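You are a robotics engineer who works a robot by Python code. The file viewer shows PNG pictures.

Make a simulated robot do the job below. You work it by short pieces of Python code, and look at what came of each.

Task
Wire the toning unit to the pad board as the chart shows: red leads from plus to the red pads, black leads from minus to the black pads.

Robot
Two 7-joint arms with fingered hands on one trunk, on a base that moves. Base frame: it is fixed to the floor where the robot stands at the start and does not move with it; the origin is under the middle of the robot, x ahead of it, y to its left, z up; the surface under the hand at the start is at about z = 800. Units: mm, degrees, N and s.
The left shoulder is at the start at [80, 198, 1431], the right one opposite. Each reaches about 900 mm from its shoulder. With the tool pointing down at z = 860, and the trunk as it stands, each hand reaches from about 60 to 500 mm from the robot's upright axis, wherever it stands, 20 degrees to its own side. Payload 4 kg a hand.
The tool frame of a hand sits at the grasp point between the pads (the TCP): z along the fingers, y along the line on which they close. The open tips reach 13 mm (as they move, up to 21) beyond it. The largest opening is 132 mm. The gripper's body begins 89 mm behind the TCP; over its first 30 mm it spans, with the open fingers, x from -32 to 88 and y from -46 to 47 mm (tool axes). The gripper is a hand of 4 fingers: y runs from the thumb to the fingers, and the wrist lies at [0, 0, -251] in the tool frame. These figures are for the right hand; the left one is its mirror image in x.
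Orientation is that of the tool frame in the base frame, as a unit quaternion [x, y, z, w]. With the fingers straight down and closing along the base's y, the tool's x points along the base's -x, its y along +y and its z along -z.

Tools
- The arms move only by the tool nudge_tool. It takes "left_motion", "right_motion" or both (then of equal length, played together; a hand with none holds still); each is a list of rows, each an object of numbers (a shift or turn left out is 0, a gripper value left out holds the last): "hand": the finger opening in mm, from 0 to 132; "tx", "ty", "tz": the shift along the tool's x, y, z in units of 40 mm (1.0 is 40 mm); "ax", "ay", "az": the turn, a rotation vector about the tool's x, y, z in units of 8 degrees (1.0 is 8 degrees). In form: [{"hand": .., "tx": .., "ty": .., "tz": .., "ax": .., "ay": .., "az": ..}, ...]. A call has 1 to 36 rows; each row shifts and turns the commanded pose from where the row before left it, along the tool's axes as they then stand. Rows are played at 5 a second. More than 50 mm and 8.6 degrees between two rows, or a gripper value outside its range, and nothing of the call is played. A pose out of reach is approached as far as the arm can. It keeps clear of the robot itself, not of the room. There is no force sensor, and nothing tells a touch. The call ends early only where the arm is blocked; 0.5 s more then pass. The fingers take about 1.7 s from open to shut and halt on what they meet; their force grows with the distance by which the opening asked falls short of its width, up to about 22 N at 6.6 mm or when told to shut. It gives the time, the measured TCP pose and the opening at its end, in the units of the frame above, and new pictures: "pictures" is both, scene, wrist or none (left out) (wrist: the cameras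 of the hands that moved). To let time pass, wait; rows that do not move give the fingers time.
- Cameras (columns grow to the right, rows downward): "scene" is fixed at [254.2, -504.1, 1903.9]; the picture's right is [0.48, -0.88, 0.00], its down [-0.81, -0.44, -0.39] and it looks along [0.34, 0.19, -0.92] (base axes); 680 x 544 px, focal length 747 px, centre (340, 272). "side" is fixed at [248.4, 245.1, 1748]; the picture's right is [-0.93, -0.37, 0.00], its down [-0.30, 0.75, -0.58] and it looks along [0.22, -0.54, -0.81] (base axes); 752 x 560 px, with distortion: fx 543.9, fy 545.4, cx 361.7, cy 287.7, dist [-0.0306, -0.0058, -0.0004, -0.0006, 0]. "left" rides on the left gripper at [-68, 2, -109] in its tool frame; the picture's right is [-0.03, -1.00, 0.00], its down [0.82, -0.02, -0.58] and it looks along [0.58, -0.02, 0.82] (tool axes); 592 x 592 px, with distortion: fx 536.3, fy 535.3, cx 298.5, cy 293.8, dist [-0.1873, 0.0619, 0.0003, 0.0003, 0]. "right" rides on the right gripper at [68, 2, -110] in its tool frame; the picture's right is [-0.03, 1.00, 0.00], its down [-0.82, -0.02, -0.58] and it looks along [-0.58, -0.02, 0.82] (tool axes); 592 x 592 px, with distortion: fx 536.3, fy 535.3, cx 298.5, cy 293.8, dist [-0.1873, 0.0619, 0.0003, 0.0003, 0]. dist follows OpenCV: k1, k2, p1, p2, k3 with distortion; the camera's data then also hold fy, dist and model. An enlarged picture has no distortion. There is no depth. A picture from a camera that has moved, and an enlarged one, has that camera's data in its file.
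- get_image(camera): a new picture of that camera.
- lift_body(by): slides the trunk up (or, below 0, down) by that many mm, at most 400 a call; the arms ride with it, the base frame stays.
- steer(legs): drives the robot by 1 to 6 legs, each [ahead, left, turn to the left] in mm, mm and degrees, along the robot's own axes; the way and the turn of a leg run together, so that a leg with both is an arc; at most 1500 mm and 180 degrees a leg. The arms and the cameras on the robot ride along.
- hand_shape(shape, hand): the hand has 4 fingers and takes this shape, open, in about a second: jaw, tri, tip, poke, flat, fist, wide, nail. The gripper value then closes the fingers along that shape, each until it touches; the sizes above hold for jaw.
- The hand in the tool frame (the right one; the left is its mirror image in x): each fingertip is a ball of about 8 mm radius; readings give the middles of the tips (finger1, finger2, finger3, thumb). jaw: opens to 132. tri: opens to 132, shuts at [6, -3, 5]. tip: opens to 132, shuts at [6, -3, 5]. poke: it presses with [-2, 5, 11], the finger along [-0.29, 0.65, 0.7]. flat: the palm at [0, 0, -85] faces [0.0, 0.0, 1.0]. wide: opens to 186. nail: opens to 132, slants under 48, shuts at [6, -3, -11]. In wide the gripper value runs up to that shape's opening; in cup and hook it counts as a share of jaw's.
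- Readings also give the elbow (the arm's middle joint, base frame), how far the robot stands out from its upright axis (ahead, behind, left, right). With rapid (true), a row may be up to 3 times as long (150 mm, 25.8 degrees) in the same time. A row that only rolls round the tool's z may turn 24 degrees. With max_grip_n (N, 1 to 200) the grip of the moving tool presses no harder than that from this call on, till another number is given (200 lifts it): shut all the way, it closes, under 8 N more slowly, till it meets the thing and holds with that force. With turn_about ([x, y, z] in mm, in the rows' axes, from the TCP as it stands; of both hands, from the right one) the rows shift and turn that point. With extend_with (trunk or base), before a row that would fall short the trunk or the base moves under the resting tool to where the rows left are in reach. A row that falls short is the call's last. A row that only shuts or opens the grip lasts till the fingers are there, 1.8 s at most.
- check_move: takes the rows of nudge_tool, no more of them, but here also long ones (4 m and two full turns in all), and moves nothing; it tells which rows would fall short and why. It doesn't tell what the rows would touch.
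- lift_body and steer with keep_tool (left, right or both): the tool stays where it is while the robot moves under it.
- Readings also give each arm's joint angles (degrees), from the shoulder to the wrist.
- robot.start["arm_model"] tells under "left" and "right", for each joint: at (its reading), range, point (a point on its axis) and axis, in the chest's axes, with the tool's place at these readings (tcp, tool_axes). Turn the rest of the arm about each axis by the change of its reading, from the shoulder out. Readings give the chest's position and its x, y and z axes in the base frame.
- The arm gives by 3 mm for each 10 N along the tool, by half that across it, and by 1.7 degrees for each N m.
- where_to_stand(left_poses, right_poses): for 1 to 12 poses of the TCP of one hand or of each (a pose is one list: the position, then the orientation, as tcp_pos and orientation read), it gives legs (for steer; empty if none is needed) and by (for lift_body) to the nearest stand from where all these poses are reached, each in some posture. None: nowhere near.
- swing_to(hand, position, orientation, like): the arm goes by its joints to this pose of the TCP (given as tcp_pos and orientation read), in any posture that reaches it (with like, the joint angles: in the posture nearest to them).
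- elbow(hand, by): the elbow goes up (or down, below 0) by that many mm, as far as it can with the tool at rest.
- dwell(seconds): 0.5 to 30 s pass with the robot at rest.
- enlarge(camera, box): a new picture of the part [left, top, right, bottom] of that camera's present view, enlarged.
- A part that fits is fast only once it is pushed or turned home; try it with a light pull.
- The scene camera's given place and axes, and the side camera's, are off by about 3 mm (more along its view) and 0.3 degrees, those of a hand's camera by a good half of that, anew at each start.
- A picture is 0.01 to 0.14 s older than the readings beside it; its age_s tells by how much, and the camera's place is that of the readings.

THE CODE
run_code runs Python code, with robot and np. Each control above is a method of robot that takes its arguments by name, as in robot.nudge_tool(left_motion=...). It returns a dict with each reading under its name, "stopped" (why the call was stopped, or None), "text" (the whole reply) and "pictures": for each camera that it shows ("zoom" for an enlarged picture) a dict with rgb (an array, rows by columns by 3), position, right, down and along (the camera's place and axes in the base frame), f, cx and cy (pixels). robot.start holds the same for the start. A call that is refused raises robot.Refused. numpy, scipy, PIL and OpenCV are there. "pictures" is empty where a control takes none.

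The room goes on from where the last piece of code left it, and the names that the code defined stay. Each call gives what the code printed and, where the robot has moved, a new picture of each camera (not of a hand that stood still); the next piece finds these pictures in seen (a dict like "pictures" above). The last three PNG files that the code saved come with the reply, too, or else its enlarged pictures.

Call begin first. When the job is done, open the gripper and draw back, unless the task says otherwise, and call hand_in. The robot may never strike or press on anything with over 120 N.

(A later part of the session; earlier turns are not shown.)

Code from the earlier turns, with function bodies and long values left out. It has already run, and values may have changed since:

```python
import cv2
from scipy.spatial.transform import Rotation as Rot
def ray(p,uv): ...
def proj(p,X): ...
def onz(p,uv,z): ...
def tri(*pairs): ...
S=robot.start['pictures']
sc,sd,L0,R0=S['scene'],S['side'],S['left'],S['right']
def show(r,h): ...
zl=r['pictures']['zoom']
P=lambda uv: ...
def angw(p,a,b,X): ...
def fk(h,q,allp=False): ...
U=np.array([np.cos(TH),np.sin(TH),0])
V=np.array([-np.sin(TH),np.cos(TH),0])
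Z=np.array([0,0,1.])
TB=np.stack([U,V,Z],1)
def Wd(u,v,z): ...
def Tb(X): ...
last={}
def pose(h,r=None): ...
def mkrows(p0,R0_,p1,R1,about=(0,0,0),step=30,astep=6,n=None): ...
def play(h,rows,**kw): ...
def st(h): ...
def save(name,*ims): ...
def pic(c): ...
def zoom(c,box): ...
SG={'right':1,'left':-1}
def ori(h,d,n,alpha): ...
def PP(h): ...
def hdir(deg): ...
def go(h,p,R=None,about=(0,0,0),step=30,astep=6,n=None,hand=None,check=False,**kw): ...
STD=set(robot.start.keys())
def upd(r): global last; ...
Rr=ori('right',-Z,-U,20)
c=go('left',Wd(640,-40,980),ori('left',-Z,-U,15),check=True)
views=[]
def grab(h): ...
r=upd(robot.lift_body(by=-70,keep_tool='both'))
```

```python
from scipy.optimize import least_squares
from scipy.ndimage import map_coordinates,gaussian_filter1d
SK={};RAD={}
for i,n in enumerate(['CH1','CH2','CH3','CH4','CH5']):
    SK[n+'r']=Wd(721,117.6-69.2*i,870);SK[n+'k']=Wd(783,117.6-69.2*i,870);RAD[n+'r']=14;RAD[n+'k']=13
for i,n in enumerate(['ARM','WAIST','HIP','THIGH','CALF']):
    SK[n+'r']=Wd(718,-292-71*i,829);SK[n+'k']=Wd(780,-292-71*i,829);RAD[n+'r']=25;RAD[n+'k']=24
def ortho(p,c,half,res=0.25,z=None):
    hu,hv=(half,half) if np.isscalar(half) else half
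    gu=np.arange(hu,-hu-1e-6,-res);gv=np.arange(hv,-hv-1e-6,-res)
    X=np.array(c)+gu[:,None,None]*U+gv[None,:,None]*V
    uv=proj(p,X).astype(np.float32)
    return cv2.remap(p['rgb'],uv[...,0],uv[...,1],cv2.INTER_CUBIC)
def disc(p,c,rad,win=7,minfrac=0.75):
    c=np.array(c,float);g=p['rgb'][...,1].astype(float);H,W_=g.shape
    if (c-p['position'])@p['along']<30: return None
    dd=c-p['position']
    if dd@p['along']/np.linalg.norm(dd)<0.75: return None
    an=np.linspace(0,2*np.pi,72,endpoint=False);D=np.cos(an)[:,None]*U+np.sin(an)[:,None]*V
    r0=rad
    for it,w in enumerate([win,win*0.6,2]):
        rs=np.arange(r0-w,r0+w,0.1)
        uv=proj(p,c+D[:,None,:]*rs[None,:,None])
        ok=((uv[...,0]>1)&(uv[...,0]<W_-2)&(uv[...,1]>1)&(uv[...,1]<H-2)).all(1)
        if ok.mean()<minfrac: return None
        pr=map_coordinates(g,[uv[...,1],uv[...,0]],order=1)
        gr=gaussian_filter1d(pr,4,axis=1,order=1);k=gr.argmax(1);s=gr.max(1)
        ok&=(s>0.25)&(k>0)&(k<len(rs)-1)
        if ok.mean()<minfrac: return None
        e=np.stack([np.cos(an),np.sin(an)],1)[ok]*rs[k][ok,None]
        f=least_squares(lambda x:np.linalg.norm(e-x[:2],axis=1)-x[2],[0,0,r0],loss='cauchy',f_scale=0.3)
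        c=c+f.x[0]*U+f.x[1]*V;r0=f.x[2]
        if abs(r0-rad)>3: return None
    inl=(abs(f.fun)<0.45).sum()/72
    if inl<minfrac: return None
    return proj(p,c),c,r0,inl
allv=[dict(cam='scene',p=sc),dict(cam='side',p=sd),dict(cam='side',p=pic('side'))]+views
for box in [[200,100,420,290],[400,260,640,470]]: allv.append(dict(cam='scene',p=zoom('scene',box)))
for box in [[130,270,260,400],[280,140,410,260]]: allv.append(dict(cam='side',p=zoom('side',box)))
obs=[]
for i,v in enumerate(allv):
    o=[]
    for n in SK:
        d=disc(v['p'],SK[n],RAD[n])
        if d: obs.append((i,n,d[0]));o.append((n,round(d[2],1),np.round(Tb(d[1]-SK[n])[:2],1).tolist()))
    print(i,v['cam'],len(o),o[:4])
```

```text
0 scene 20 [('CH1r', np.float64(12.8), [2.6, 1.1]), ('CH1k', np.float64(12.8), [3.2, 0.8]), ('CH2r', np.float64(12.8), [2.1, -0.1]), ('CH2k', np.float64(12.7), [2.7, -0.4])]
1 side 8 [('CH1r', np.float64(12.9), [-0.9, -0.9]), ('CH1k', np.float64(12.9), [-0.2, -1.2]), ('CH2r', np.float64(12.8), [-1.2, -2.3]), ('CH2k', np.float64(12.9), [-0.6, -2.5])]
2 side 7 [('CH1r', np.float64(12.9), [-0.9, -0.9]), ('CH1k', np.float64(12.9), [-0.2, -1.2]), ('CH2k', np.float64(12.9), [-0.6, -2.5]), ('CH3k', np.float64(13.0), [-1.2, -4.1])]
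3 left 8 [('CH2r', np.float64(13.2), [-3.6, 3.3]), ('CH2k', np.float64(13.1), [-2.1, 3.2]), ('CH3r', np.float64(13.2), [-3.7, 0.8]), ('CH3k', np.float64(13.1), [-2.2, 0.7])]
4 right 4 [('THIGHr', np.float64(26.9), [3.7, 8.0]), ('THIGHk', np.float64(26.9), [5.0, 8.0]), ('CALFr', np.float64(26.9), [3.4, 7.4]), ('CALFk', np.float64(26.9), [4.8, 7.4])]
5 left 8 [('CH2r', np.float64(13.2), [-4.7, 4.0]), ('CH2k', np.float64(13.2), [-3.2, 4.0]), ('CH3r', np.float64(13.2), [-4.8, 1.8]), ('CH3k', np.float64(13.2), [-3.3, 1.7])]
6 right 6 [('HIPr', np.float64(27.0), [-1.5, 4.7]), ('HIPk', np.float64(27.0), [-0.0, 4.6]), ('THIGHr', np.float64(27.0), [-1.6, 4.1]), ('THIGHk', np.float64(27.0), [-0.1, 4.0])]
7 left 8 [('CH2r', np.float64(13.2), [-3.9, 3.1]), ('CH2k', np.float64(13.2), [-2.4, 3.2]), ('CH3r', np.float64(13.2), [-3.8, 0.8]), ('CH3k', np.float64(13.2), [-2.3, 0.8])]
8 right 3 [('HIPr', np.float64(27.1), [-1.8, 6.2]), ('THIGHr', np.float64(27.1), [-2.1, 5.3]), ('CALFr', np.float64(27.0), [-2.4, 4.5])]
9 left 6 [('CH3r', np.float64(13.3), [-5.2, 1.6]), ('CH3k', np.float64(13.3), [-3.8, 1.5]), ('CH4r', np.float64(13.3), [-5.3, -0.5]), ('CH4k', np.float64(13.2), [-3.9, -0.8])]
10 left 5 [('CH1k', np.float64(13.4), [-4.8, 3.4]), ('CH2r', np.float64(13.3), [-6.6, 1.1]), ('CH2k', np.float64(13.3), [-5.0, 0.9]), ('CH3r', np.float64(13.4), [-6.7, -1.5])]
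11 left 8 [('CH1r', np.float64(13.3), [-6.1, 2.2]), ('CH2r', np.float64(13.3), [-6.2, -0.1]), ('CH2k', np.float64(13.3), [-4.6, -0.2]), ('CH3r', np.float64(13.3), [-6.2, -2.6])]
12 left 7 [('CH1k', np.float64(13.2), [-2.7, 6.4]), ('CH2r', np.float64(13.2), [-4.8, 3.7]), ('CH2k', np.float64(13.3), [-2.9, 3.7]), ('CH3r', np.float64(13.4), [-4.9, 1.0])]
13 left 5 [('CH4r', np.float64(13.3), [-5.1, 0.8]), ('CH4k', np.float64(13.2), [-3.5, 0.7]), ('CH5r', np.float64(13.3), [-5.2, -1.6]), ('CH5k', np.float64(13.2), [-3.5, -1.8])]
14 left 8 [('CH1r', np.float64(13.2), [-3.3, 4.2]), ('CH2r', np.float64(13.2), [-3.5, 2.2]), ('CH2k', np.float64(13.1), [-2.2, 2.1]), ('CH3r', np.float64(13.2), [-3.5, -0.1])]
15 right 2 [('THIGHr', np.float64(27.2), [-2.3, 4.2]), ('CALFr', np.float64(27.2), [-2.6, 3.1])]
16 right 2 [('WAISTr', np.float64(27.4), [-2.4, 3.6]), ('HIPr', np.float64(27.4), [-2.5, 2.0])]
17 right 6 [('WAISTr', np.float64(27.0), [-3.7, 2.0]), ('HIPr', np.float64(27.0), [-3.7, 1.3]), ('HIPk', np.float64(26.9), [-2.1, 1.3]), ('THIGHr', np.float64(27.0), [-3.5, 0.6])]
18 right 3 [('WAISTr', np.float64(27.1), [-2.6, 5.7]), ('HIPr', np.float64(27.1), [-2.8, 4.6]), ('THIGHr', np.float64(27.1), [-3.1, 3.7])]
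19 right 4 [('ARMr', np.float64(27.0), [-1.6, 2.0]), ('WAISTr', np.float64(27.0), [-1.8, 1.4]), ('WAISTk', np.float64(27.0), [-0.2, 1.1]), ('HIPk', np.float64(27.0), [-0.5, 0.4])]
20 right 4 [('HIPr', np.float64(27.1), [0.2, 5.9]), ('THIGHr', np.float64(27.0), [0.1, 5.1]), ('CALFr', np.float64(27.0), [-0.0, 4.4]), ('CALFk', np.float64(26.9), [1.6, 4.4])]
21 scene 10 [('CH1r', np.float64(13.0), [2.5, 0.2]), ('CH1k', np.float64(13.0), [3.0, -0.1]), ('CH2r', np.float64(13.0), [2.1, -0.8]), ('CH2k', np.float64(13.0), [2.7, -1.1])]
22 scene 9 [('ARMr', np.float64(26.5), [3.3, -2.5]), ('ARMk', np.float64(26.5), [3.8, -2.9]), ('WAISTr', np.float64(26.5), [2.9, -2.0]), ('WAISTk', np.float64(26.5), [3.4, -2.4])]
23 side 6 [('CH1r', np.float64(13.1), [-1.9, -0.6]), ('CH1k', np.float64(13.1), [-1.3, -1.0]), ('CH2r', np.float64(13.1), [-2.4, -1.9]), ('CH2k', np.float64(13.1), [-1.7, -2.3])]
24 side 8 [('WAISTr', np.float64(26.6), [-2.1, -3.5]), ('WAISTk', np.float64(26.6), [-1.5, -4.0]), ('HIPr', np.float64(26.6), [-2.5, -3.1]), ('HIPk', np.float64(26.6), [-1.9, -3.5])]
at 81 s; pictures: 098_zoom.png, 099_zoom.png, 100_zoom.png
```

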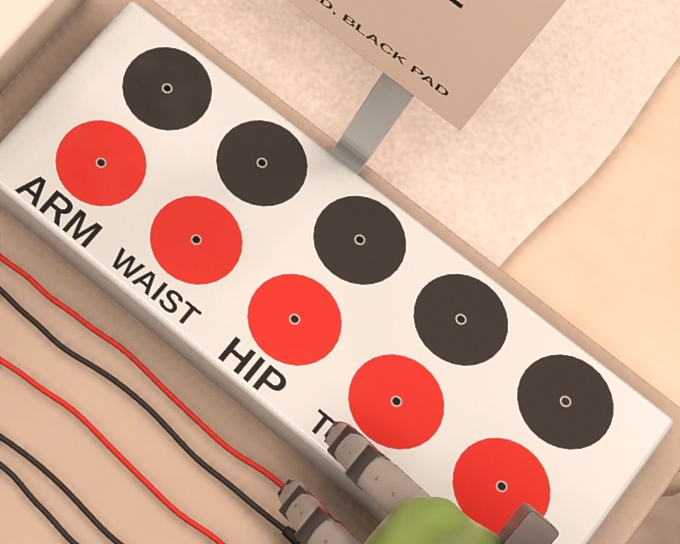

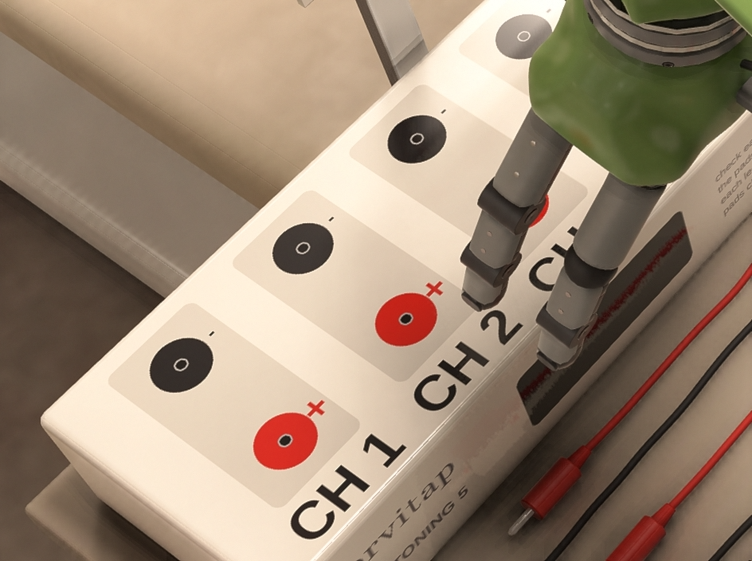

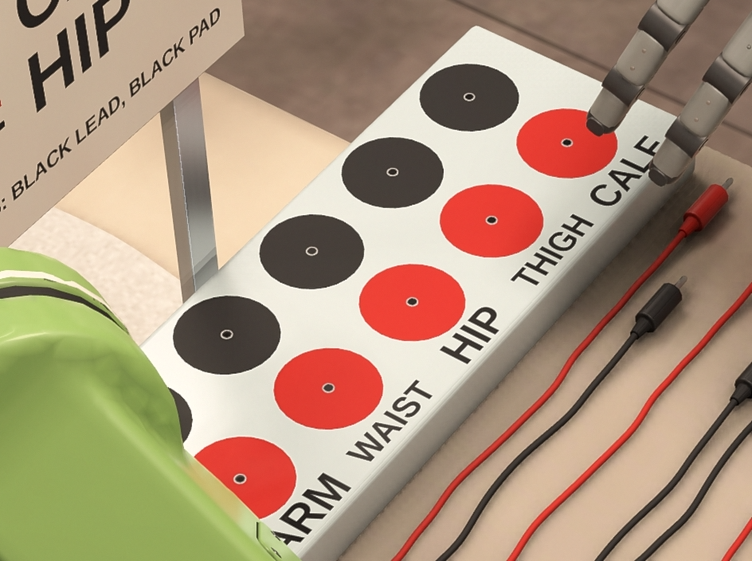

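```python
RAD={n:(13.1 if n.startswith('CH') else 26.7) for n in SK}
UN=['CH1','CH2','CH3','CH4','CH5'];PD=['ARM','WAIST','HIP','THIGH','CALF']
def grid(g):
    out={}
    for names,(u,v,z,a,dv,du) in ((UN,g[:6]),(PD,g[6:12])):
        e1=hdir(a);e2=hdir(a+90)
        for i,n in enumerate(names):
            out[n+'r']=Wd(u,v,z)-e2*dv*(i-2);out[n+'k']=out[n+'r']+e1*du
    return out
CAL={c:np.zeros(6) for c in ['scene','side','left','right']}
def cor(p,x,y=None):
    q=dict(p);A=np.stack([p['right'],p['down'],p['along']],1)
    u_,_,vt=np.linalg.svd(A);A=u_@vt
    if y is not None:x=x+y
    q['position']=p['position']+A@x[:3];A=A@Rot.from_rotvec(np.radians(x[3:])).as_matrix()
    q['right'],q['down'],q['along']=A.T;q['cx']=p['cx']-0.5;q['cy']=p['cy']-0.5
    return q
def detect(allv,SKs,pv=None):
    obs=[]
    for i,v in enumerate(allv):
        q=cor(v['p'],CAL[v['cam']],None if pv is None else pv.get(i))
        for n in SKs:
            d=disc(q,SKs[n],RAD[n],win=6,minfrac=0.7)
            if d: obs.append((i,n,d[0]))
    return obs
cams=['scene','side','left','right']
def BA(obs,allv,sp=0.6,sa=0.08):
    hv=[i for i,v in enumerate(allv) if v['cam'] in SG]
    byv={}
    for i,n,uv in obs: byv.setdefault(i,[]).append((n,uv))
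    def res(x):
        S_=grid(x[:12]);C={c:x[12+6*k:18+6*k] for k,c in enumerate(cams)};pv={i:x[36+6*k:42+6*k] for k,i in enumerate(hv)}
        o=[]
        for i,l in byv.items():
            q=cor(allv[i]['p'],C[allv[i]['cam']],pv.get(i))
            o.append(((proj(q,np.array([S_[n] for n,_ in l]))-np.array([uv for _,uv in l]))/0.25).ravel())
        for c in cams: o.append(C[c]/(np.array([3,3,5,.3,.3,.3]) if c not in SG else np.array([2,2,3,.2,.2,.2])))
        for i in hv:o.append(pv[i]/np.array([sp]*3+[sa]*3))
        return np.concatenate(o)
    x0=np.r_[718,-21,868,0,71,63.5,717,-432,828,0,71.5,63.5,np.zeros(24+6*len(hv))]
    f=least_squares(res,x0,loss='soft_l1');x=f.x
    return x[:12],{c:x[12+6*k:18+6*k] for k,c in enumerate(cams)},{i:x[36+6*k:42+6*k] for k,i in enumerate(hv)},f.fun[:2*len(obs)]*0.25
g,CAL,pv,rs=BA(obs,allv)
obs=detect(allv,grid(g),pv);g,CAL,pv,rs=BA(obs,allv)
np.set_printoptions(precision=2)
print(len(obs),g,'rms px',rs.std(),abs(rs).max());print(CAL)
for i in pv:print(i,allv[i]['cam'],pv[i],sum(o[0]==i for o in obs))
SK=grid(g)
```

```text
187 [ 714.41  -20.63  875.48   -0.1    70.05   62.11  713.62 -431.11  834.45   -0.1    70.08   62.07] rms px 0.05943020724331407 0.4988901757581061
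{'scene': array([-1.81,  0.66, -0.57, -0.03, -0.28, -0.15]), 'side': array([-0.05, -0.26,  0.48, -0.01, -0.06, -0.24]), 'left': array([-0.08,  2.33, -0.16,  0.14, -0.02,  0.03]), 'right': array([-0.22,  1.19,  0.38,  0.09, -0.08, -0.04])}
3 left [-0.29  0.18  0.41 -0.02 -0.02 -0.02] 8
4 right [-0.32 -0.03 -0.03 -0.   -0.05  0.03] 4
5 left [-1.01  0.3   0.13  0.01 -0.08  0.02] 8
6 right [ 0.25  0.1  -0.26  0.    0.03  0.04] 6
7 left [-0.21 -0.27 -0.16  0.03 -0.05  0.08] 8
8 right [-0.47  0.17  0.95 -0.02 -0.01 -0.07] 6
9 left [-0.06  0.21 -1.16  0.    0.04 -0.03] 6
10 left [-0.05  0.66  0.52 -0.04  0.04 -0.03] 5
11 left [ 1.25 -0.11 -0.09  0.    0.01  0.03] 8
12 left [ 0.41 -0.09  0.54  0.03  0.02 -0.02] 7
13 left [-0.02 -0.39 -0.03  0.02  0.07  0.01] 5
14 left [ 0.25 -0.2  -0.73 -0.01 -0.03 -0.01] 9
15 right [ 0.52  0.03 -0.77 -0.01  0.04 -0.05] 5
16 right [-0.84 -0.5   0.52  0.02 -0.04  0.  ] 5
17 right [ 0.53  0.54  0.03 -0.03 -0.02  0.13] 7
18 right [ 0.29  0.25  0.29  0.01  0.02 -0.03] 7
19 right [-0.55 -0.28  0.05  0.03 -0.   -0.03] 5
20 right [ 0.26 -0.19 -0.86  0.03  0.02  0.02] 6
at 81 s; pictures: none, as the robot has not moved
```

```python
def cp(c): return cor(pic(c),CAL[c])
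def cz(c,box): return cor(zoom(c,box),CAL[c])
def czat(c,X,half):
    uv=proj(cor(S[c],CAL[c]) if c in('scene','side') else cp(c),X)
    H,W_=S[c]['rgb'].shape[:2];hx=half*W_/H
    x=min(max(uv[0],hx),W_-hx);y=min(max(uv[1],half),H-half)
    return cz(c,[x-hx,y-half,x+hx,y+half])
def omap(p,u0,u1,v0,v1,z,res,gridstep=20):
    c=Wd((u0+u1)/2,(v0+v1)/2,z);im=ortho(p,c,((u1-u0)/2,(v1-v0)/2),res).copy()
    for u in np.arange(np.ceil(u0/gridstep)*gridstep,u1+1,gridstep):
        y=int(round((u1-u)/res));cv2.line(im,(0,y),(8,y),(0,0,255),1);cv2.putText(im,'%d'%u,(10,y+4),0,0.38,(0,0,255),1)
    for v in np.arange(np.ceil(v0/gridstep)*gridstep,v1+1,gridstep):
        x=int(round((v1-v)/res));cv2.line(im,(x,0),(x,8),(0,0,255),1);cv2.putText(im,'%d'%v,(x-12,20),0,0.38,(0,0,255),1)
    return im
ps=czat('side',Wd(540,90,811),70)
a=omap(ps,400,700,-20,200,811,0.4)
pr=cor(views[1]['p'],CAL['right'],pv[4])
b=omap(pr,400,700,-660,-440,811,0.4)
save('a.png',a,b)
save('b.png',omap(cor(sc,CAL['scene']),380,860,-680,220,807,0.8,50))
zl_=cor(zl,CAL['left'])
save('c.png',ps)
```

```text
at 81 s; pictures: a.png, b.png, c.png
```

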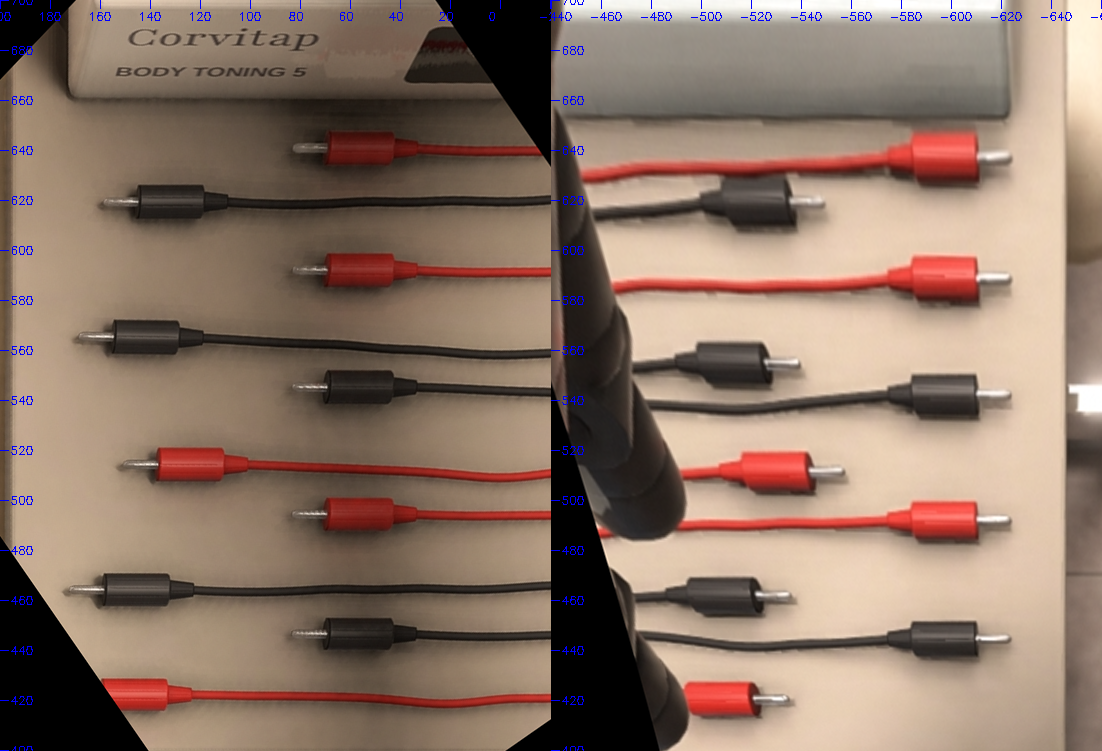

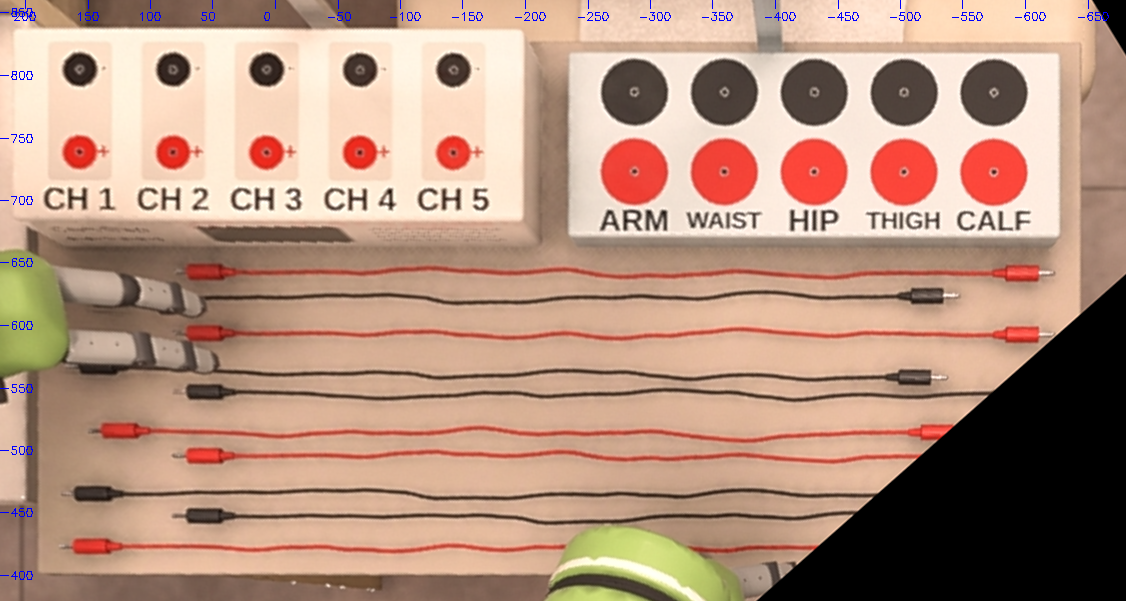

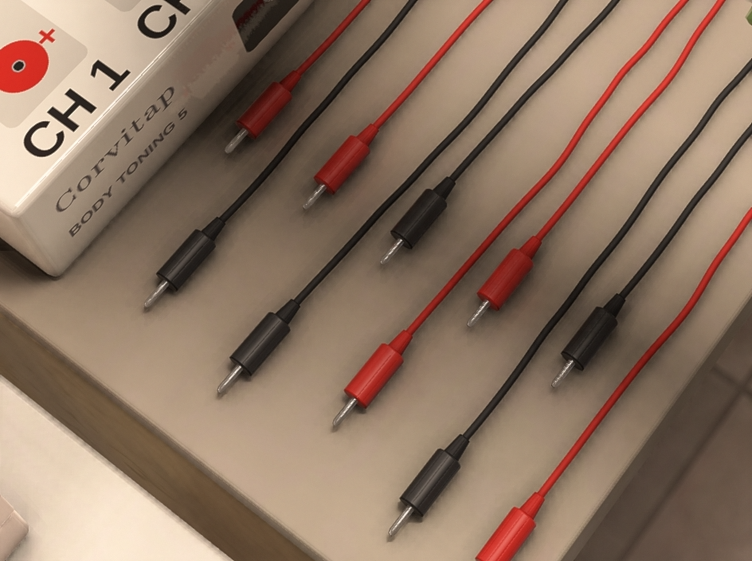

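```python
np.set_printoptions(precision=1)
def pin_pose(h):
    p,R=pose(h);return p+R@PP(h),R
def gop(h,p,R=None,**kw): return go(h,p,R,about=PP(h),**kw)
def chk(h,way,about=None):
    about=PP(h) if about is None else np.array(about,float)
    p0,R0_=pose(h);rows=[]
    for p,R in way:
        p1=np.array(p)-R@about;rows+=mkrows(p0,R0_,p1,R,about,step=80,astep=15);p0,R0_=p1,R
    c=robot.check_move(**{h+'_motion':rows});print(len(rows),c['text'].split('\n')[0][:400]);return c
Rg=ori('left',V,Z,16)
way=[(Wd(600,30,960),ori('left',-Z,V,16)),(Wd(520,120,920),Rg)]
chk('left',way)
chk('left',way+[(Wd(520,120,815),Rg)])
chk('left',[(Wd(520,120,920),Rg)])
chk('left',[(Wd(520,120,920),Rg),(Wd(447,50,815),Rg)])
chk('left',[(Wd(520,120,920),Rg),(Wd(620,130,815),Rg)])
```

```text
13 every row is in reach
15 every row is in reach
8 every row is in reach
10 every row is in reach
10 every row is in reach
at 81 s; pictures: scene, side
```

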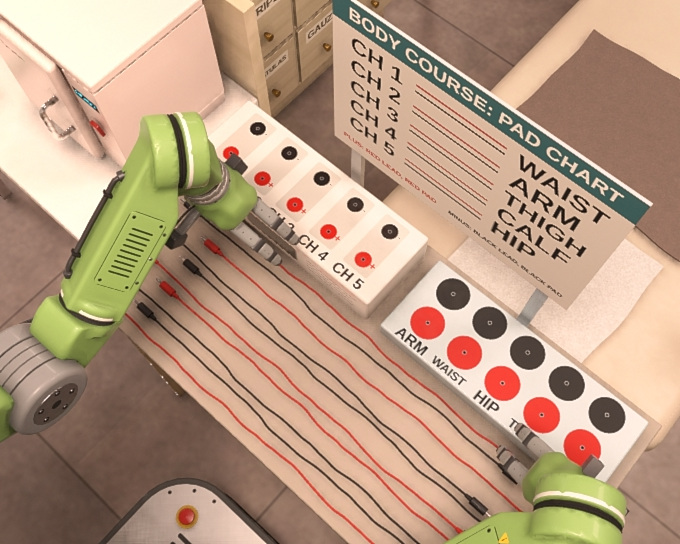

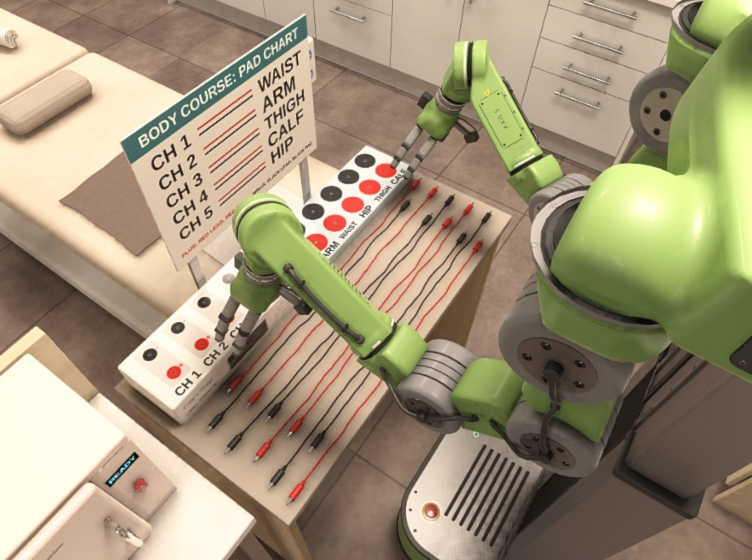

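```python
gop('left',Wd(520,120,920),Rg,hand=24);st('left')
def look(h,X,dirv,dist,up=None):
    # tool pose whose camera looks along dirv at X from dist; camera side of the hand towards 'up'
    dirv=np.array(dirv,float);dirv/=np.linalg.norm(dirv)
    up=Z if up is None else np.array(up,float)
    n=up-dirv*(up@dirv);n/=np.linalg.norm(n)
    a=np.radians(35.3);z=np.cos(a)*dirv+np.sin(a)*n;c=-np.sin(a)*dirv+np.cos(a)*n
    x=SG[h]*c;R=np.stack([x,np.cross(z,x),z],1)
    cam=np.array(X)-dirv*dist
    return cam-R@np.array([68*SG[h],2,-110]),R
def wr(h):
    p,R=pose(h);ch=np.array(last['chest axes']).T;c0=np.array(last['chest position'])
    _,_,pts,axs=fk(h,last[h+'_joint angles'],True)
    print(h,'J3',Tb(ch@pts[2]+c0),'J4',Tb(ch@pts[3]+c0),'wrist',Tb(ch@pts[5]+c0),'ax5',np.round(Tb(ch@axs[4]),2).tolist(),'ax6',np.round(Tb(ch@axs[5]),2).tolist())
wr('left');wr('right')
```

```text
off by left [ 2.5  0.7 -1.8] 0.2
left t 85.3 uvz [522.5 120.8 936.9] z [0.001, 0.961, -0.278] x [0.001, -0.278, -0.961] w 24.8 q [-14.8, -29.7, 79.2, 27.1, 66.0, 124.0, -26.0] elb [ 240.6  -47.4 1112.5]
left J3 [  93.5   -7.8 1195.2] J4 [ 239.7  -46.2 1113.6] wrist [ 518.7 -119.4 1008. ] ax5 [-0.94, 0.25, 0.23] ax6 [-0.38, -0.26, 0.89]
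right J3 [ 153.7 -416.1 1175.1] J4 [ 271.9 -460.3 1058.4] wrist [ 532.8 -557.7 1188.3] ax5 [0.8, -0.3, 0.53] ax6 [0.9, 0.38, -0.2]
at 85 s; pictures: scene, left, side
```

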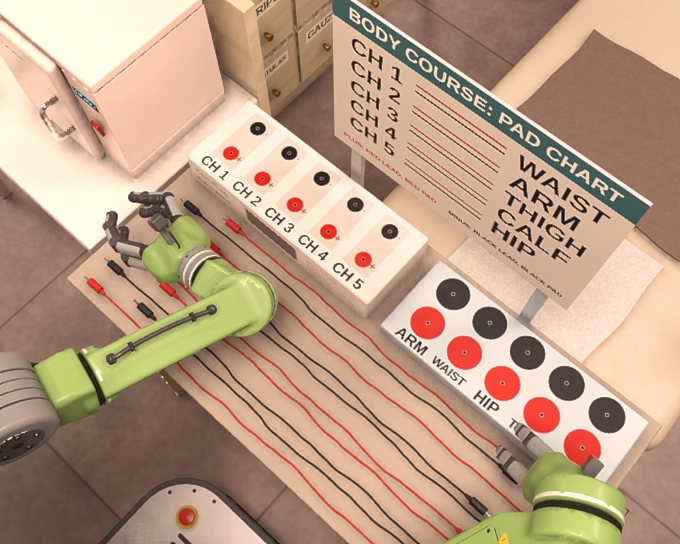

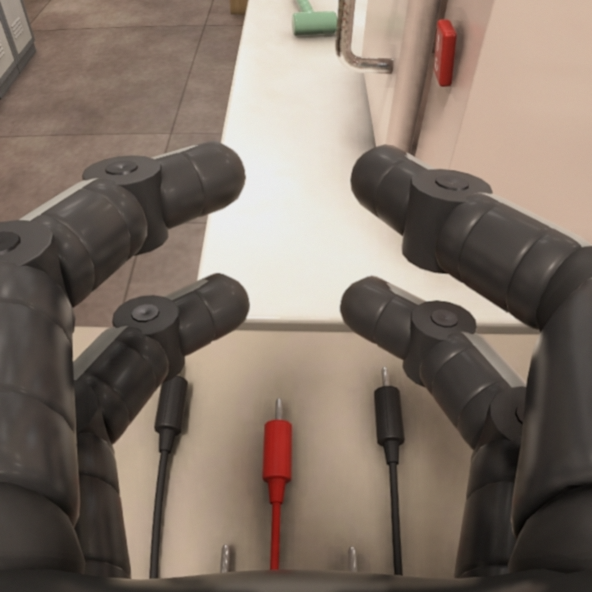

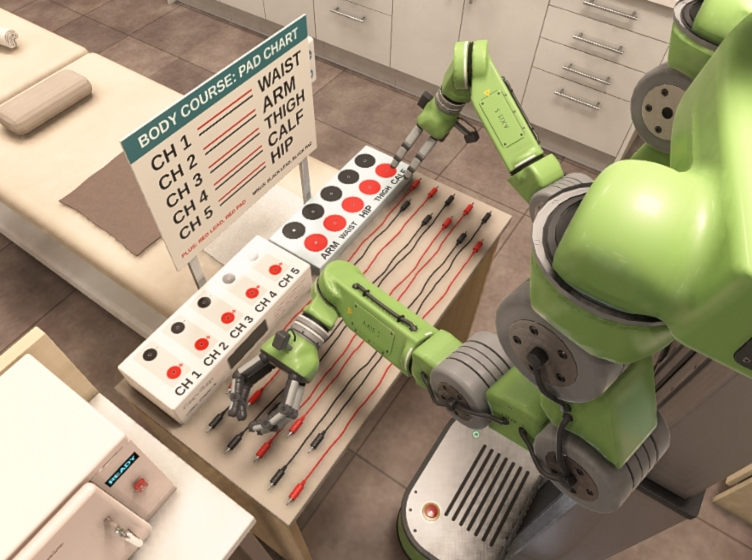

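```python
Ro=ori('right',-Z,-V,45)
chk('right',[(Wd(540,-440,880),Ro)],about=(0,0,0))
go('right',Wd(540,-440,880),Ro);st('right');wr('right')
gop('left',Wd(500,125,860),Rg);st('left');wr('left')
z1=czat('right',Wd(500,-119,900),130);save('a.png',z1)
```

```text
7 every row is in reach
right t 88.9 uvz [ 540.  -441.3  881.1] z [0.0, 0.707, -0.707] x [-0.003, -0.707, -0.707] w 132.0 q [28.2, -7.8, 43.3, 63.8, 155.6, 157.7, -82.3] elb [ 265.6 -473.7 1044.3]
right J3 [ 154.8 -413.8 1160.8] J4 [ 266.8 -473.7 1045. ] wrist [ 537.6 -618.1 1058.9] ax5 [0.87, -0.46, 0.16] ax6 [0.86, 0.44, -0.27]
left t 90.0 uvz [499.1 126.  881.3] z [0.002, 0.961, -0.276] x [0.003, -0.276, -0.961] w 24.8 q [-15.1, -29.8, 74.3, 25.4, 68.7, 121.1, -17.6] elb [ 233.6  -46.2 1091.1]
left J3 [  94.3   -7.1 1183.2] J4 [ 232.9  -44.3 1088.7] wrist [ 497.7 -115.3  950.1] ax5 [-0.91, 0.24, 0.34] ax6 [-0.27, -0.25, 0.93]
at 90 s; pictures: scene, right, left, side, a.png
```

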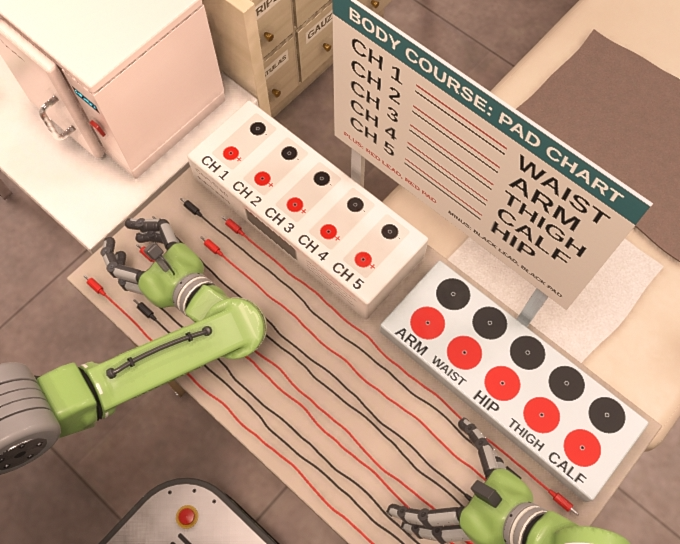

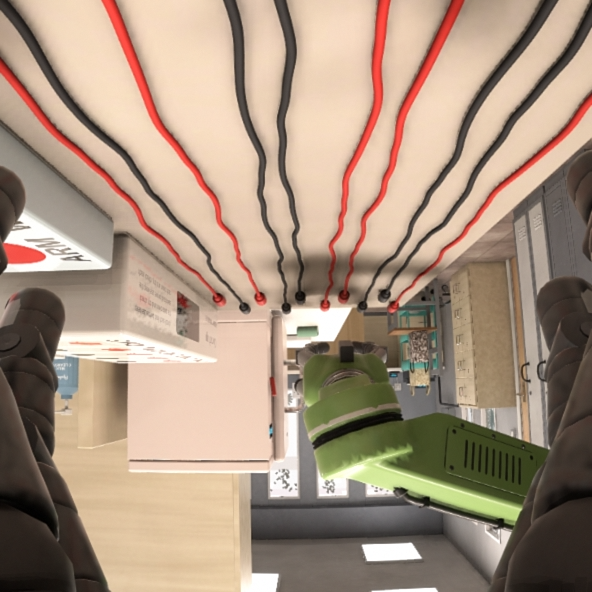

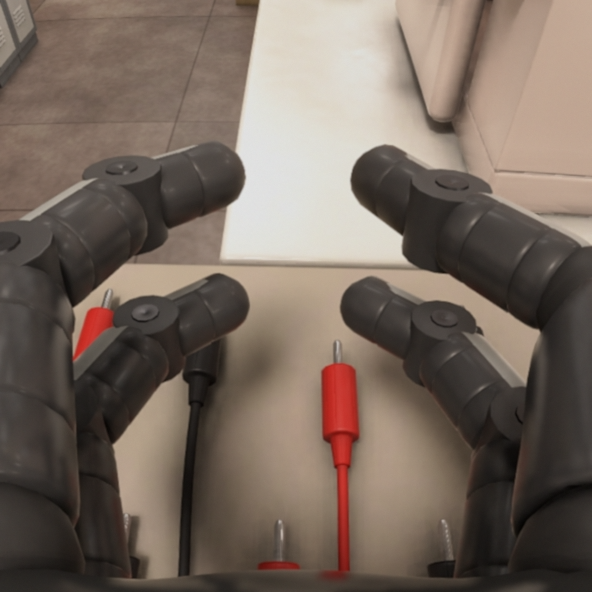

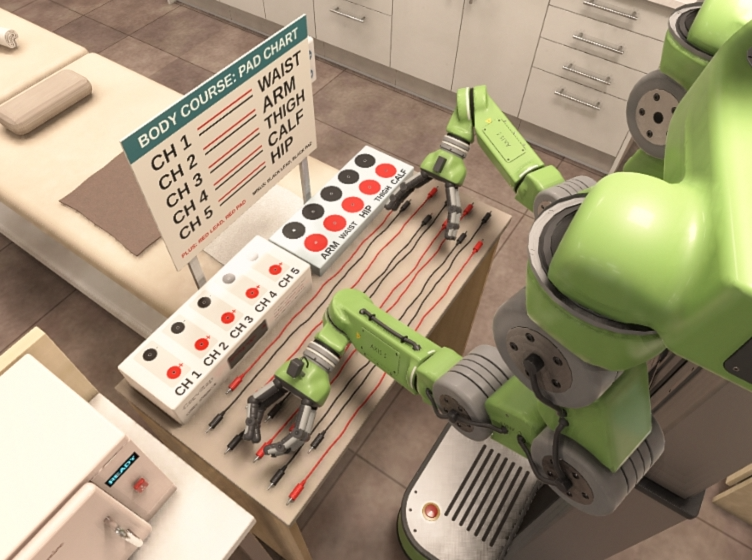

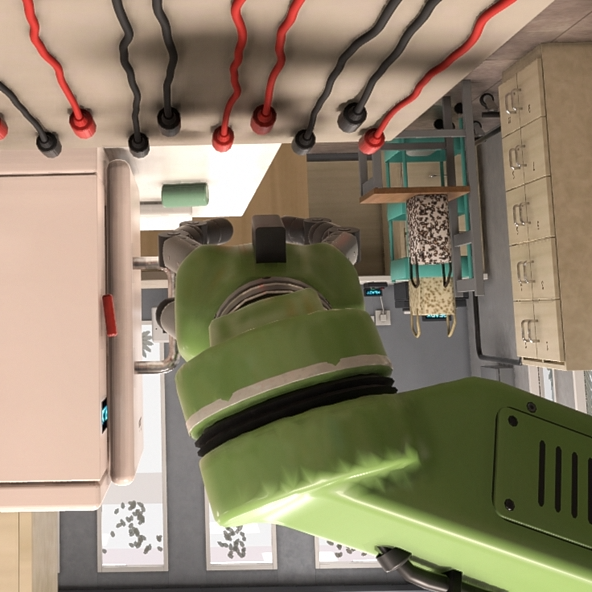

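```python
def onv(p,uv,v):
    o,d=ray(p,uv);o=Tb(o);d=Tb(d);return o+d*(v-o[1])/d[1]
print('cam',Tb(z1['position']))
for v in (-30,-50,-70): print(onv(z1,(268,215),v),onv(z1,(268,262),v))
print('tips',onv(z1,(220,219),125),'bulge',onv(z1,(158,245),75),onv(z1,(361,245),75))
print('housing',onv(z1,(176,380),-125),onv(z1,(215,520),-125),onv(z1,(300,290),-100))
z2=czat('side',Wd(540,-530,980),45);z3=czat('scene',Wd(500,20,900),75)
pl=cp('left');save('a.png',z2,z3);
print(Tb(tri((cor(zl,CAL['left']),(66,240)),(ps,(335,425)))[0]), Tb(tri((pl,(337,340)),(ps,(335,425)))[0]),tri((pl,(337,340)),(ps,(335,425)))[1])
print(Tb(tri((pl,(280,519)),(ps,(470,324)))[0]),Tb(tri((pl,(445,518)),(ps,(382,262)))[0]))
```

```text
cam [ 537.7 -566.9  909.7]
[501.3 -30.  865.5] [502.1 -30.  886.9]
[502.7 -50.  867.1] [503.4 -50.  887.8]
[504.  -70.  868.8] [504.7 -70.  888.6]
tips [519.3 125.  854.4] bulge [555.1  75.  871.9] [444.   75.  874.3]
housing [ 543.9 -125.   933.6] [ 530.9 -125.   983.5] [ 494.5 -100.   901.2]
[515.1 150.8 808.6] [514.9 149.9 806.8] [0.3 0.3]
[494.8  82.  809.4] [545.7  82.2 809.4]
at 90 s; pictures: a.png
```

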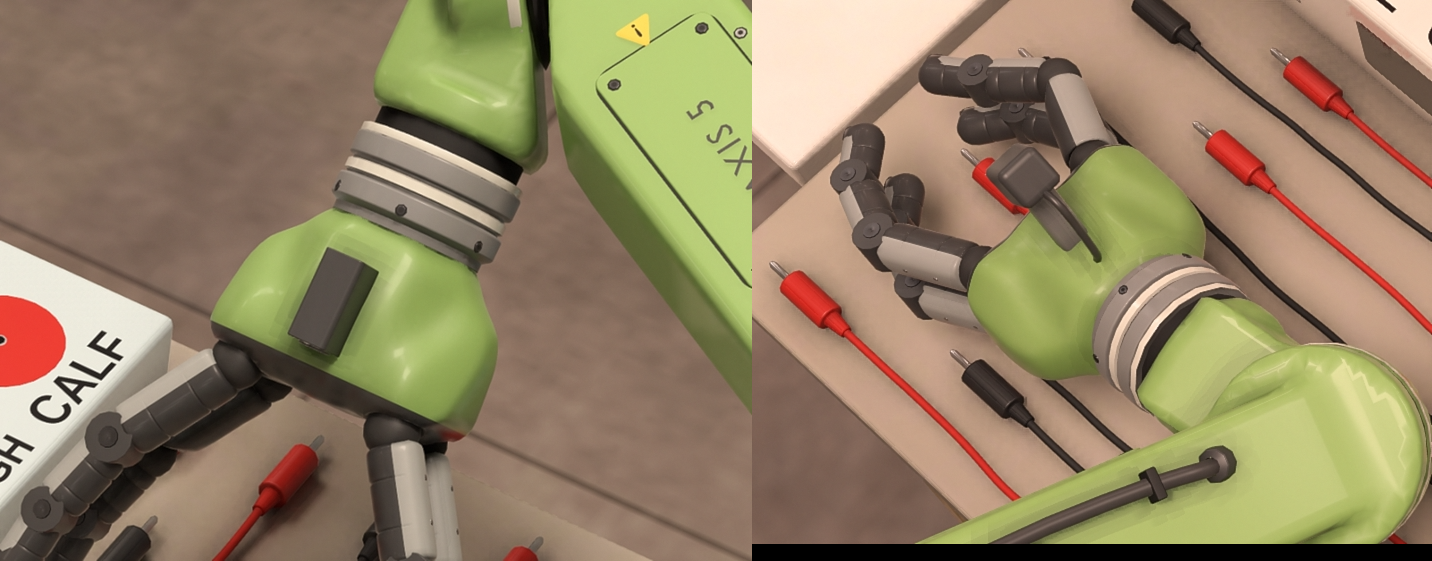

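```python
from scipy.spatial import ConvexHull
DIM=dict(pin=13.5,pr=1.9,L=26.,r=6.5,rel=10.)
def parts():
    D=DIM
    return [[(D['pin'],0.3),(D['pin']-0.6,1.2),(D['pin']-2,D['pr']),(0,D['pr'])],[(0,D['r']-0.6),(-0.6,D['r']),(-D['L']+0.6,D['r']),(-D['L'],D['r']-0.6)],[(-D['L'],4.0),(-D['L']-D['rel'],2.6)]]
def perp(d):
    a=np.cross(d,[0.3,0.5,0.81]);a/=np.linalg.norm(a);return a,np.cross(d,a)
def outline(p,F,d,spacing=1.0):
    a,b=perp(d);an=np.linspace(0,2*np.pi,48,endpoint=False);C=np.cos(an)[:,None]*a+np.sin(an)[:,None]*b
    hs=[];out=[]
    for pr_ in parts():
        X=np.concatenate([F+t*d+r*C for t,r in pr_]);uv=proj(p,X);h=ConvexHull(uv);hs.append((X,uv,h))
    for k,(X,uv,h) in enumerate(hs):
        vs=h.vertices;Xs=X[vs];Xs=np.vstack([Xs,Xs[:1]]);us=np.vstack([uv[vs],uv[vs[:1]]])
        L=np.r_[0,np.cumsum(np.linalg.norm(np.diff(Xs,axis=0),axis=1))]
        for s in np.arange(0,L[-1],spacing*(0.6 if k==0 else 1)):
            j=min(np.searchsorted(L,s,side='right')-1,len(L)-2);w=(s-L[j])/(L[j+1]-L[j]+1e-9)
            P_=Xs[j]*(1-w)+Xs[j+1]*w;q=us[j]*(1-w)+us[j+1]*w;t=us[j+1]-us[j];n=np.array([t[1],-t[0]])/np.linalg.norm(t)
            if any((hs[m][2].equations@np.r_[q,1]).max()<1.0 for m in range(3) if m!=k): continue
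            out.append((P_,n,k))
    return np.array([o[0] for o in out]),np.array([o[1] for o in out]),np.array([o[2] for o in out])
def fitplug(ps,F,d,col,sig=(3,3,3),sa=(6,6),wins=(2.5,1.5,0.8,0.5),axes=None,masks=None,extra=None):
    F0=np.array(F,float);d0=np.array(d,float)/np.linalg.norm(d);F,d=F0.copy(),d0.copy()
    axes=TB if axes is None else axes
    e1=np.cross(Z,d0) if abs(d0[2])<0.8 else np.cross(V,d0);e1/=np.linalg.norm(e1);e2=np.cross(d0,e1)
    for w in wins:
        data=[]
        for ip,p in enumerate(ps):
            X,N,K=outline(p,F,d);uv=proj(p,X);pxmm=p['f']/np.linalg.norm(F-p['position'])
            ss=np.arange(-w-0.5,w+0.5,0.05)*pxmm
            Q=uv[:,None,:]+N[:,None,:]*ss[None,:,None]
            im=p['rgb'].astype(float);H,W_=im.shape[:2]
            ok=((Q[...,0]>0)&(Q[...,0]<W_-1)&(Q[...,1]>0)&(Q[...,1]<H-1)).all(1)
            if masks and masks[ip] is not None:
                ok&=~(map_coordinates(masks[ip].astype(float),[uv[:,1],uv[:,0]],order=0)>0.5)
            pr_=np.stack([map_coordinates(im[...,c],[Q[...,1],Q[...,0]],order=1) for c in range(3)],-1)
            sg=max(3,0.8/pxmm/0.05)
            lg=np.log(pr_+20)
            gl=gaussian_filter1d(lg.mean(-1),sg,axis=1,order=1)*sg
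            gr=-gaussian_filter1d(lg[...,0]-lg[...,1],sg,axis=1,order=1)*sg
            gm=np.linalg.norm(gaussian_filter1d(lg,sg,axis=1,order=1),axis=-1)*sg/1.7
            G=np.where((K==0)[:,None],gm,gr if col=='r' else gl)
            G=G*np.exp(-0.5*(ss/pxmm/(w*1.2))**2)
            k=G[:,6:-6].argmax(1)+6;s=G[np.arange(len(k)),k]
            ok&=(s>0.025)&(k>6)&(k<len(ss)-7)
            data.append((p,X[ok],N[ok],(uv+N*ss[k][:,None])[ok],pxmm,np.minimum(s[ok]/0.1,1)*np.where(K[ok]==2,0.5,1)))
        def app(x):
            Rm=Rot.from_rotvec(np.radians(x[3])*e1+np.radians(x[4])*e2).as_matrix();return F+x[:3],Rm
        def res(x):
            F1,Rm=app(x);o=[]
            for p,X,N,T,pxmm,wt in data:
                if len(X):
                    r=((proj(p,F1+(X-F)@Rm.T)-T)*N).sum(1)/pxmm/max(0.2,w*0.3)
                    o.append(wt*np.sign(r)*np.sqrt(np.log1p(r*r)))
            o.append(((F1-F0)@axes)/np.array(sig));d1=Rm@d
            o.append(np.degrees([d1@e2/sa[0],d1@e1/sa[1]]))
            if extra: o.append(extra(F1,d1))
            return np.concatenate(o)
        f=least_squares(res,np.zeros(5));F,Rm=app(f.x);d=Rm@d
    info=[]
    for p,X,N,T,pxmm,wt in data:
        if len(X): r=((proj(p,X)-T)*N).sum(1)/pxmm;info.append((int((abs(r)<0.3).sum()),len(outline(p,F,d)[0])))
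        else: info.append((0,0))
    return F,d,info
def overlay(p,F,d,half=30,size=400,marks=(),c=None):
    c=F-8*d if c is None else c
    pxmm=p['f']/np.linalg.norm(c-p['position']);uv0=proj(p,c);k=size/(2*half*pxmm)
    M=np.array([[k,0,size/2-k*uv0[0]],[0,k,size/2-k*uv0[1]]])
    im=cv2.warpAffine(p['rgb'],M,(size,size),flags=cv2.INTER_CUBIC)
    im=(255*(im/255.)**0.75).astype(np.uint8)
    if F is not None:
        for q in proj(p,outline(p,F,d,1.5)[0]):
            q=(q-uv0)*k+size/2;cv2.circle(im,(int(q[0]*8),int(q[1]*8)),7,(0,255,0),-1,cv2.LINE_AA,3)
    for m in marks:
        q=(proj(p,m)-uv0)*k+size/2;cv2.drawMarker(im,(int(round(q[0])),int(round(q[1]))),(0,255,255),cv2.MARKER_CROSS,7,1)
    return im
ims=[]
for (u,v,col) in [(514,137,'r'),(565,154,'k'),(592,69,'r')]:
    X=Wd(u,v,809.3)
    pp=[czat('scene',X,46),ps]+([czat('left',X,110)] if u==514 else [cor(L0,CAL['left'])] if u==565 else [cor(views[0]['p'],CAL['left'],pv[3])])
    F,d,info=fitplug(pp,X,V,col);print(Tb(F),np.round(Tb(d),3).tolist(),info)
    ims.append(np.hstack([overlay(p,F,d) for p in pp]))
save('a.png',np.vstack(ims))
```

```text
[515.8 136.4 806.7] [0.049, 0.992, -0.113] [(37, 136), (136, 150), (52, 138)]
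[566.5 154.7 806.3] [0.02, 0.99, -0.136] [(18, 137), (112, 151), (0, 0)]
[593.9  68.8 806.9] [0.005, 1.0, -0.011] [(138, 144), (140, 147), (125, 143)]
at 90 s; pictures: a.png
```

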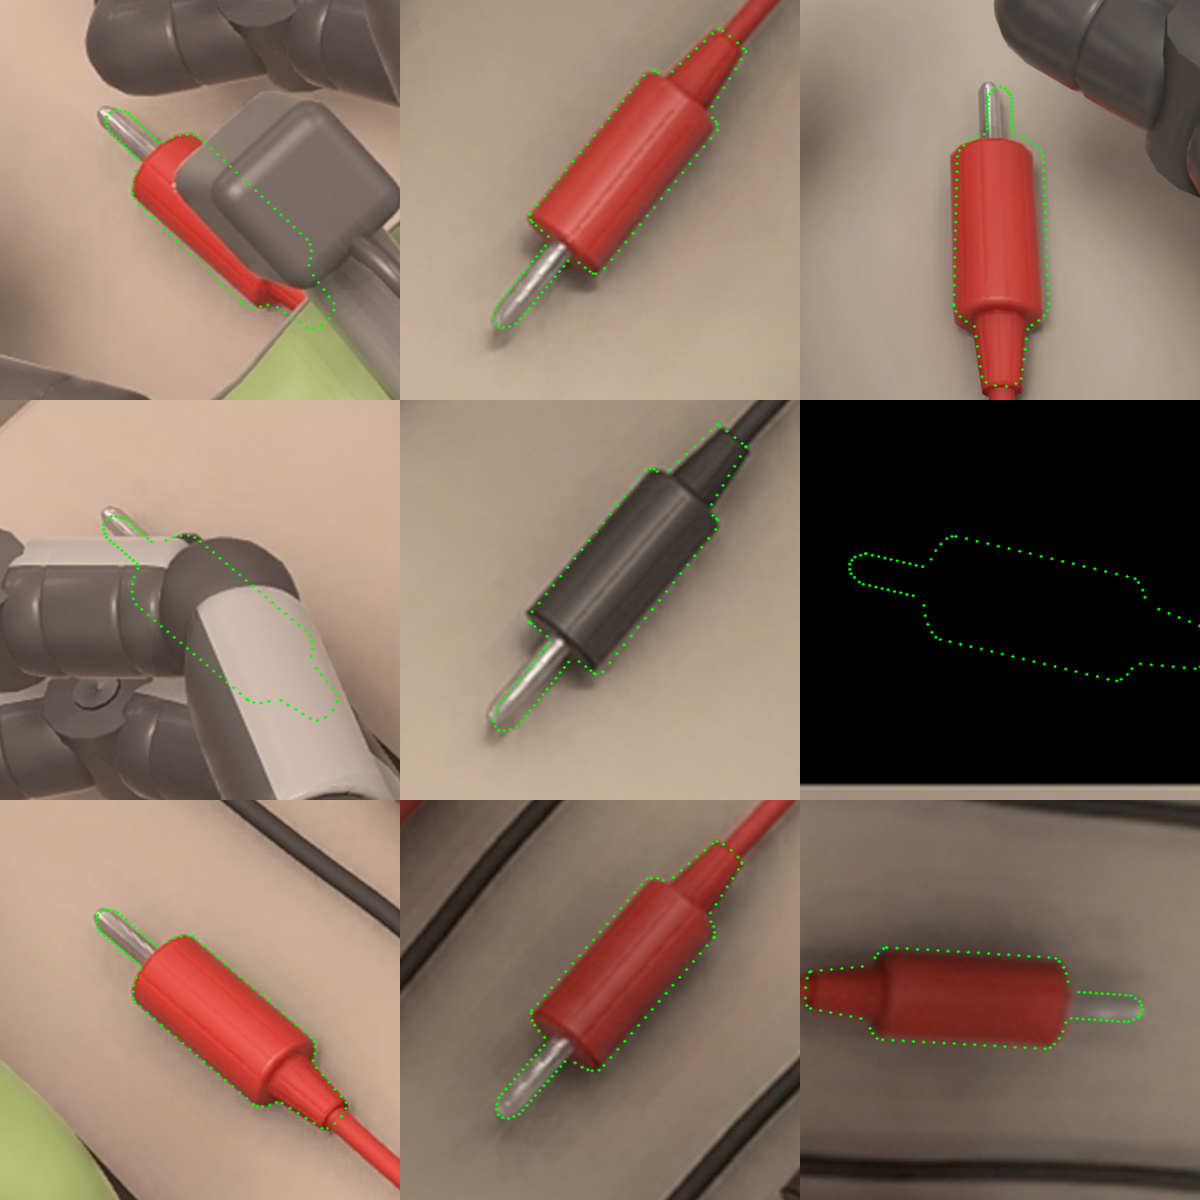

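```python
gop('left',Wd(480,-60,930),Rg);st('left')
go('right',Wd(560,-330,930),ori('right',-Z,-V,30));st('right')
LE={1:('r',641,69,638,-611),2:('k',619,145,620,-536),3:('r',592,69,590,-611),4:('k',565,154,556,-527),5:('k',545,69,543,-611),6:('r',514,137,512,-543),7:('r',494,69,493,-611),8:('k',464,158,462,-523),9:('k',447,70,446,-611),10:('r',422,160,421,-521)}
PL={};ims=[]
for k,(col,u,v,u2,v2) in LE.items():
    X=Wd(u+2,v,807);pp=[czat('scene',X,46),czat('side',X,47)]
    F,d,info=fitplug(pp,X,V,col,sig=(3,3,1.5));PL[k,'L']=(F,d);print(k,Tb(F),np.round(Tb(d),3).tolist(),info)
    ims.append(np.vstack([overlay(p,F,d,size=180) for p in pp]))
save('a.png',*ims)
```

```text
! left hand out of reach, approached as far as the arm can : row 7 (row 7: joint 4, 6 at its end (1 is at the shoulder); short by 31.0 mm and 0.0 degrees)
  off by left [  6.1  26.8 -10.3] 0.4
left t 91.9 uvz [486.1 -33.1 938.4] z [0.004, 0.96, -0.279] x [-0.004, -0.279, -0.96] w 24.8 q [-38.4, -18.8, 86.4, 3.9, 45.9, 164.8, -43.0] elb [ 262.8 -103.8 1140.2]
right t 93.4 uvz [ 559.4 -327.9  931.4] z [-0.002, 0.497, -0.868] x [0.0, -0.868, -0.497] w 132.0 q [4.3, -11.5, 46.2, 81.3, 149.4, 152.1, -53.5] elb [ 266.5 -429.3 1047.1]
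1 [643.   68.7 807. ] [0.004, 1.0, 0.002] [(130, 145), (125, 149)]
2 [621.3 144.7 806.7] [0.004, 1.0, -0.0] [(128, 143), (106, 148)]
3 [593.9  68.9 806.7] [0.006, 1.0, -0.014] [(137, 144), (100, 149)]
4 [567.2 154.6 806.8] [0.019, 1.0, -0.011] [(132, 143), (136, 150)]
5 [546.9  69.  806.7] [0.009, 1.0, -0.021] [(115, 143), (139, 150)]
6 [515.9 136.7 806.8] [0.009, 1.0, -0.021] [(124, 143), (133, 149)]
7 [495.8  69.  806.9] [0.008, 1.0, -0.017] [(120, 144), (128, 149)]
8 [465.4 158.3 807. ] [0.004, 1.0, -0.012] [(137, 143), (108, 150)]
9 [447.7  69.1 806.9] [0.004, 1.0, -0.016] [(133, 144), (114, 150)]
10 [423.3 159.2 807. ] [0.004, 1.0, -0.023] [(138, 144), (133, 151)]
at 93 s; pictures: scene, right, left, side, a.png
```

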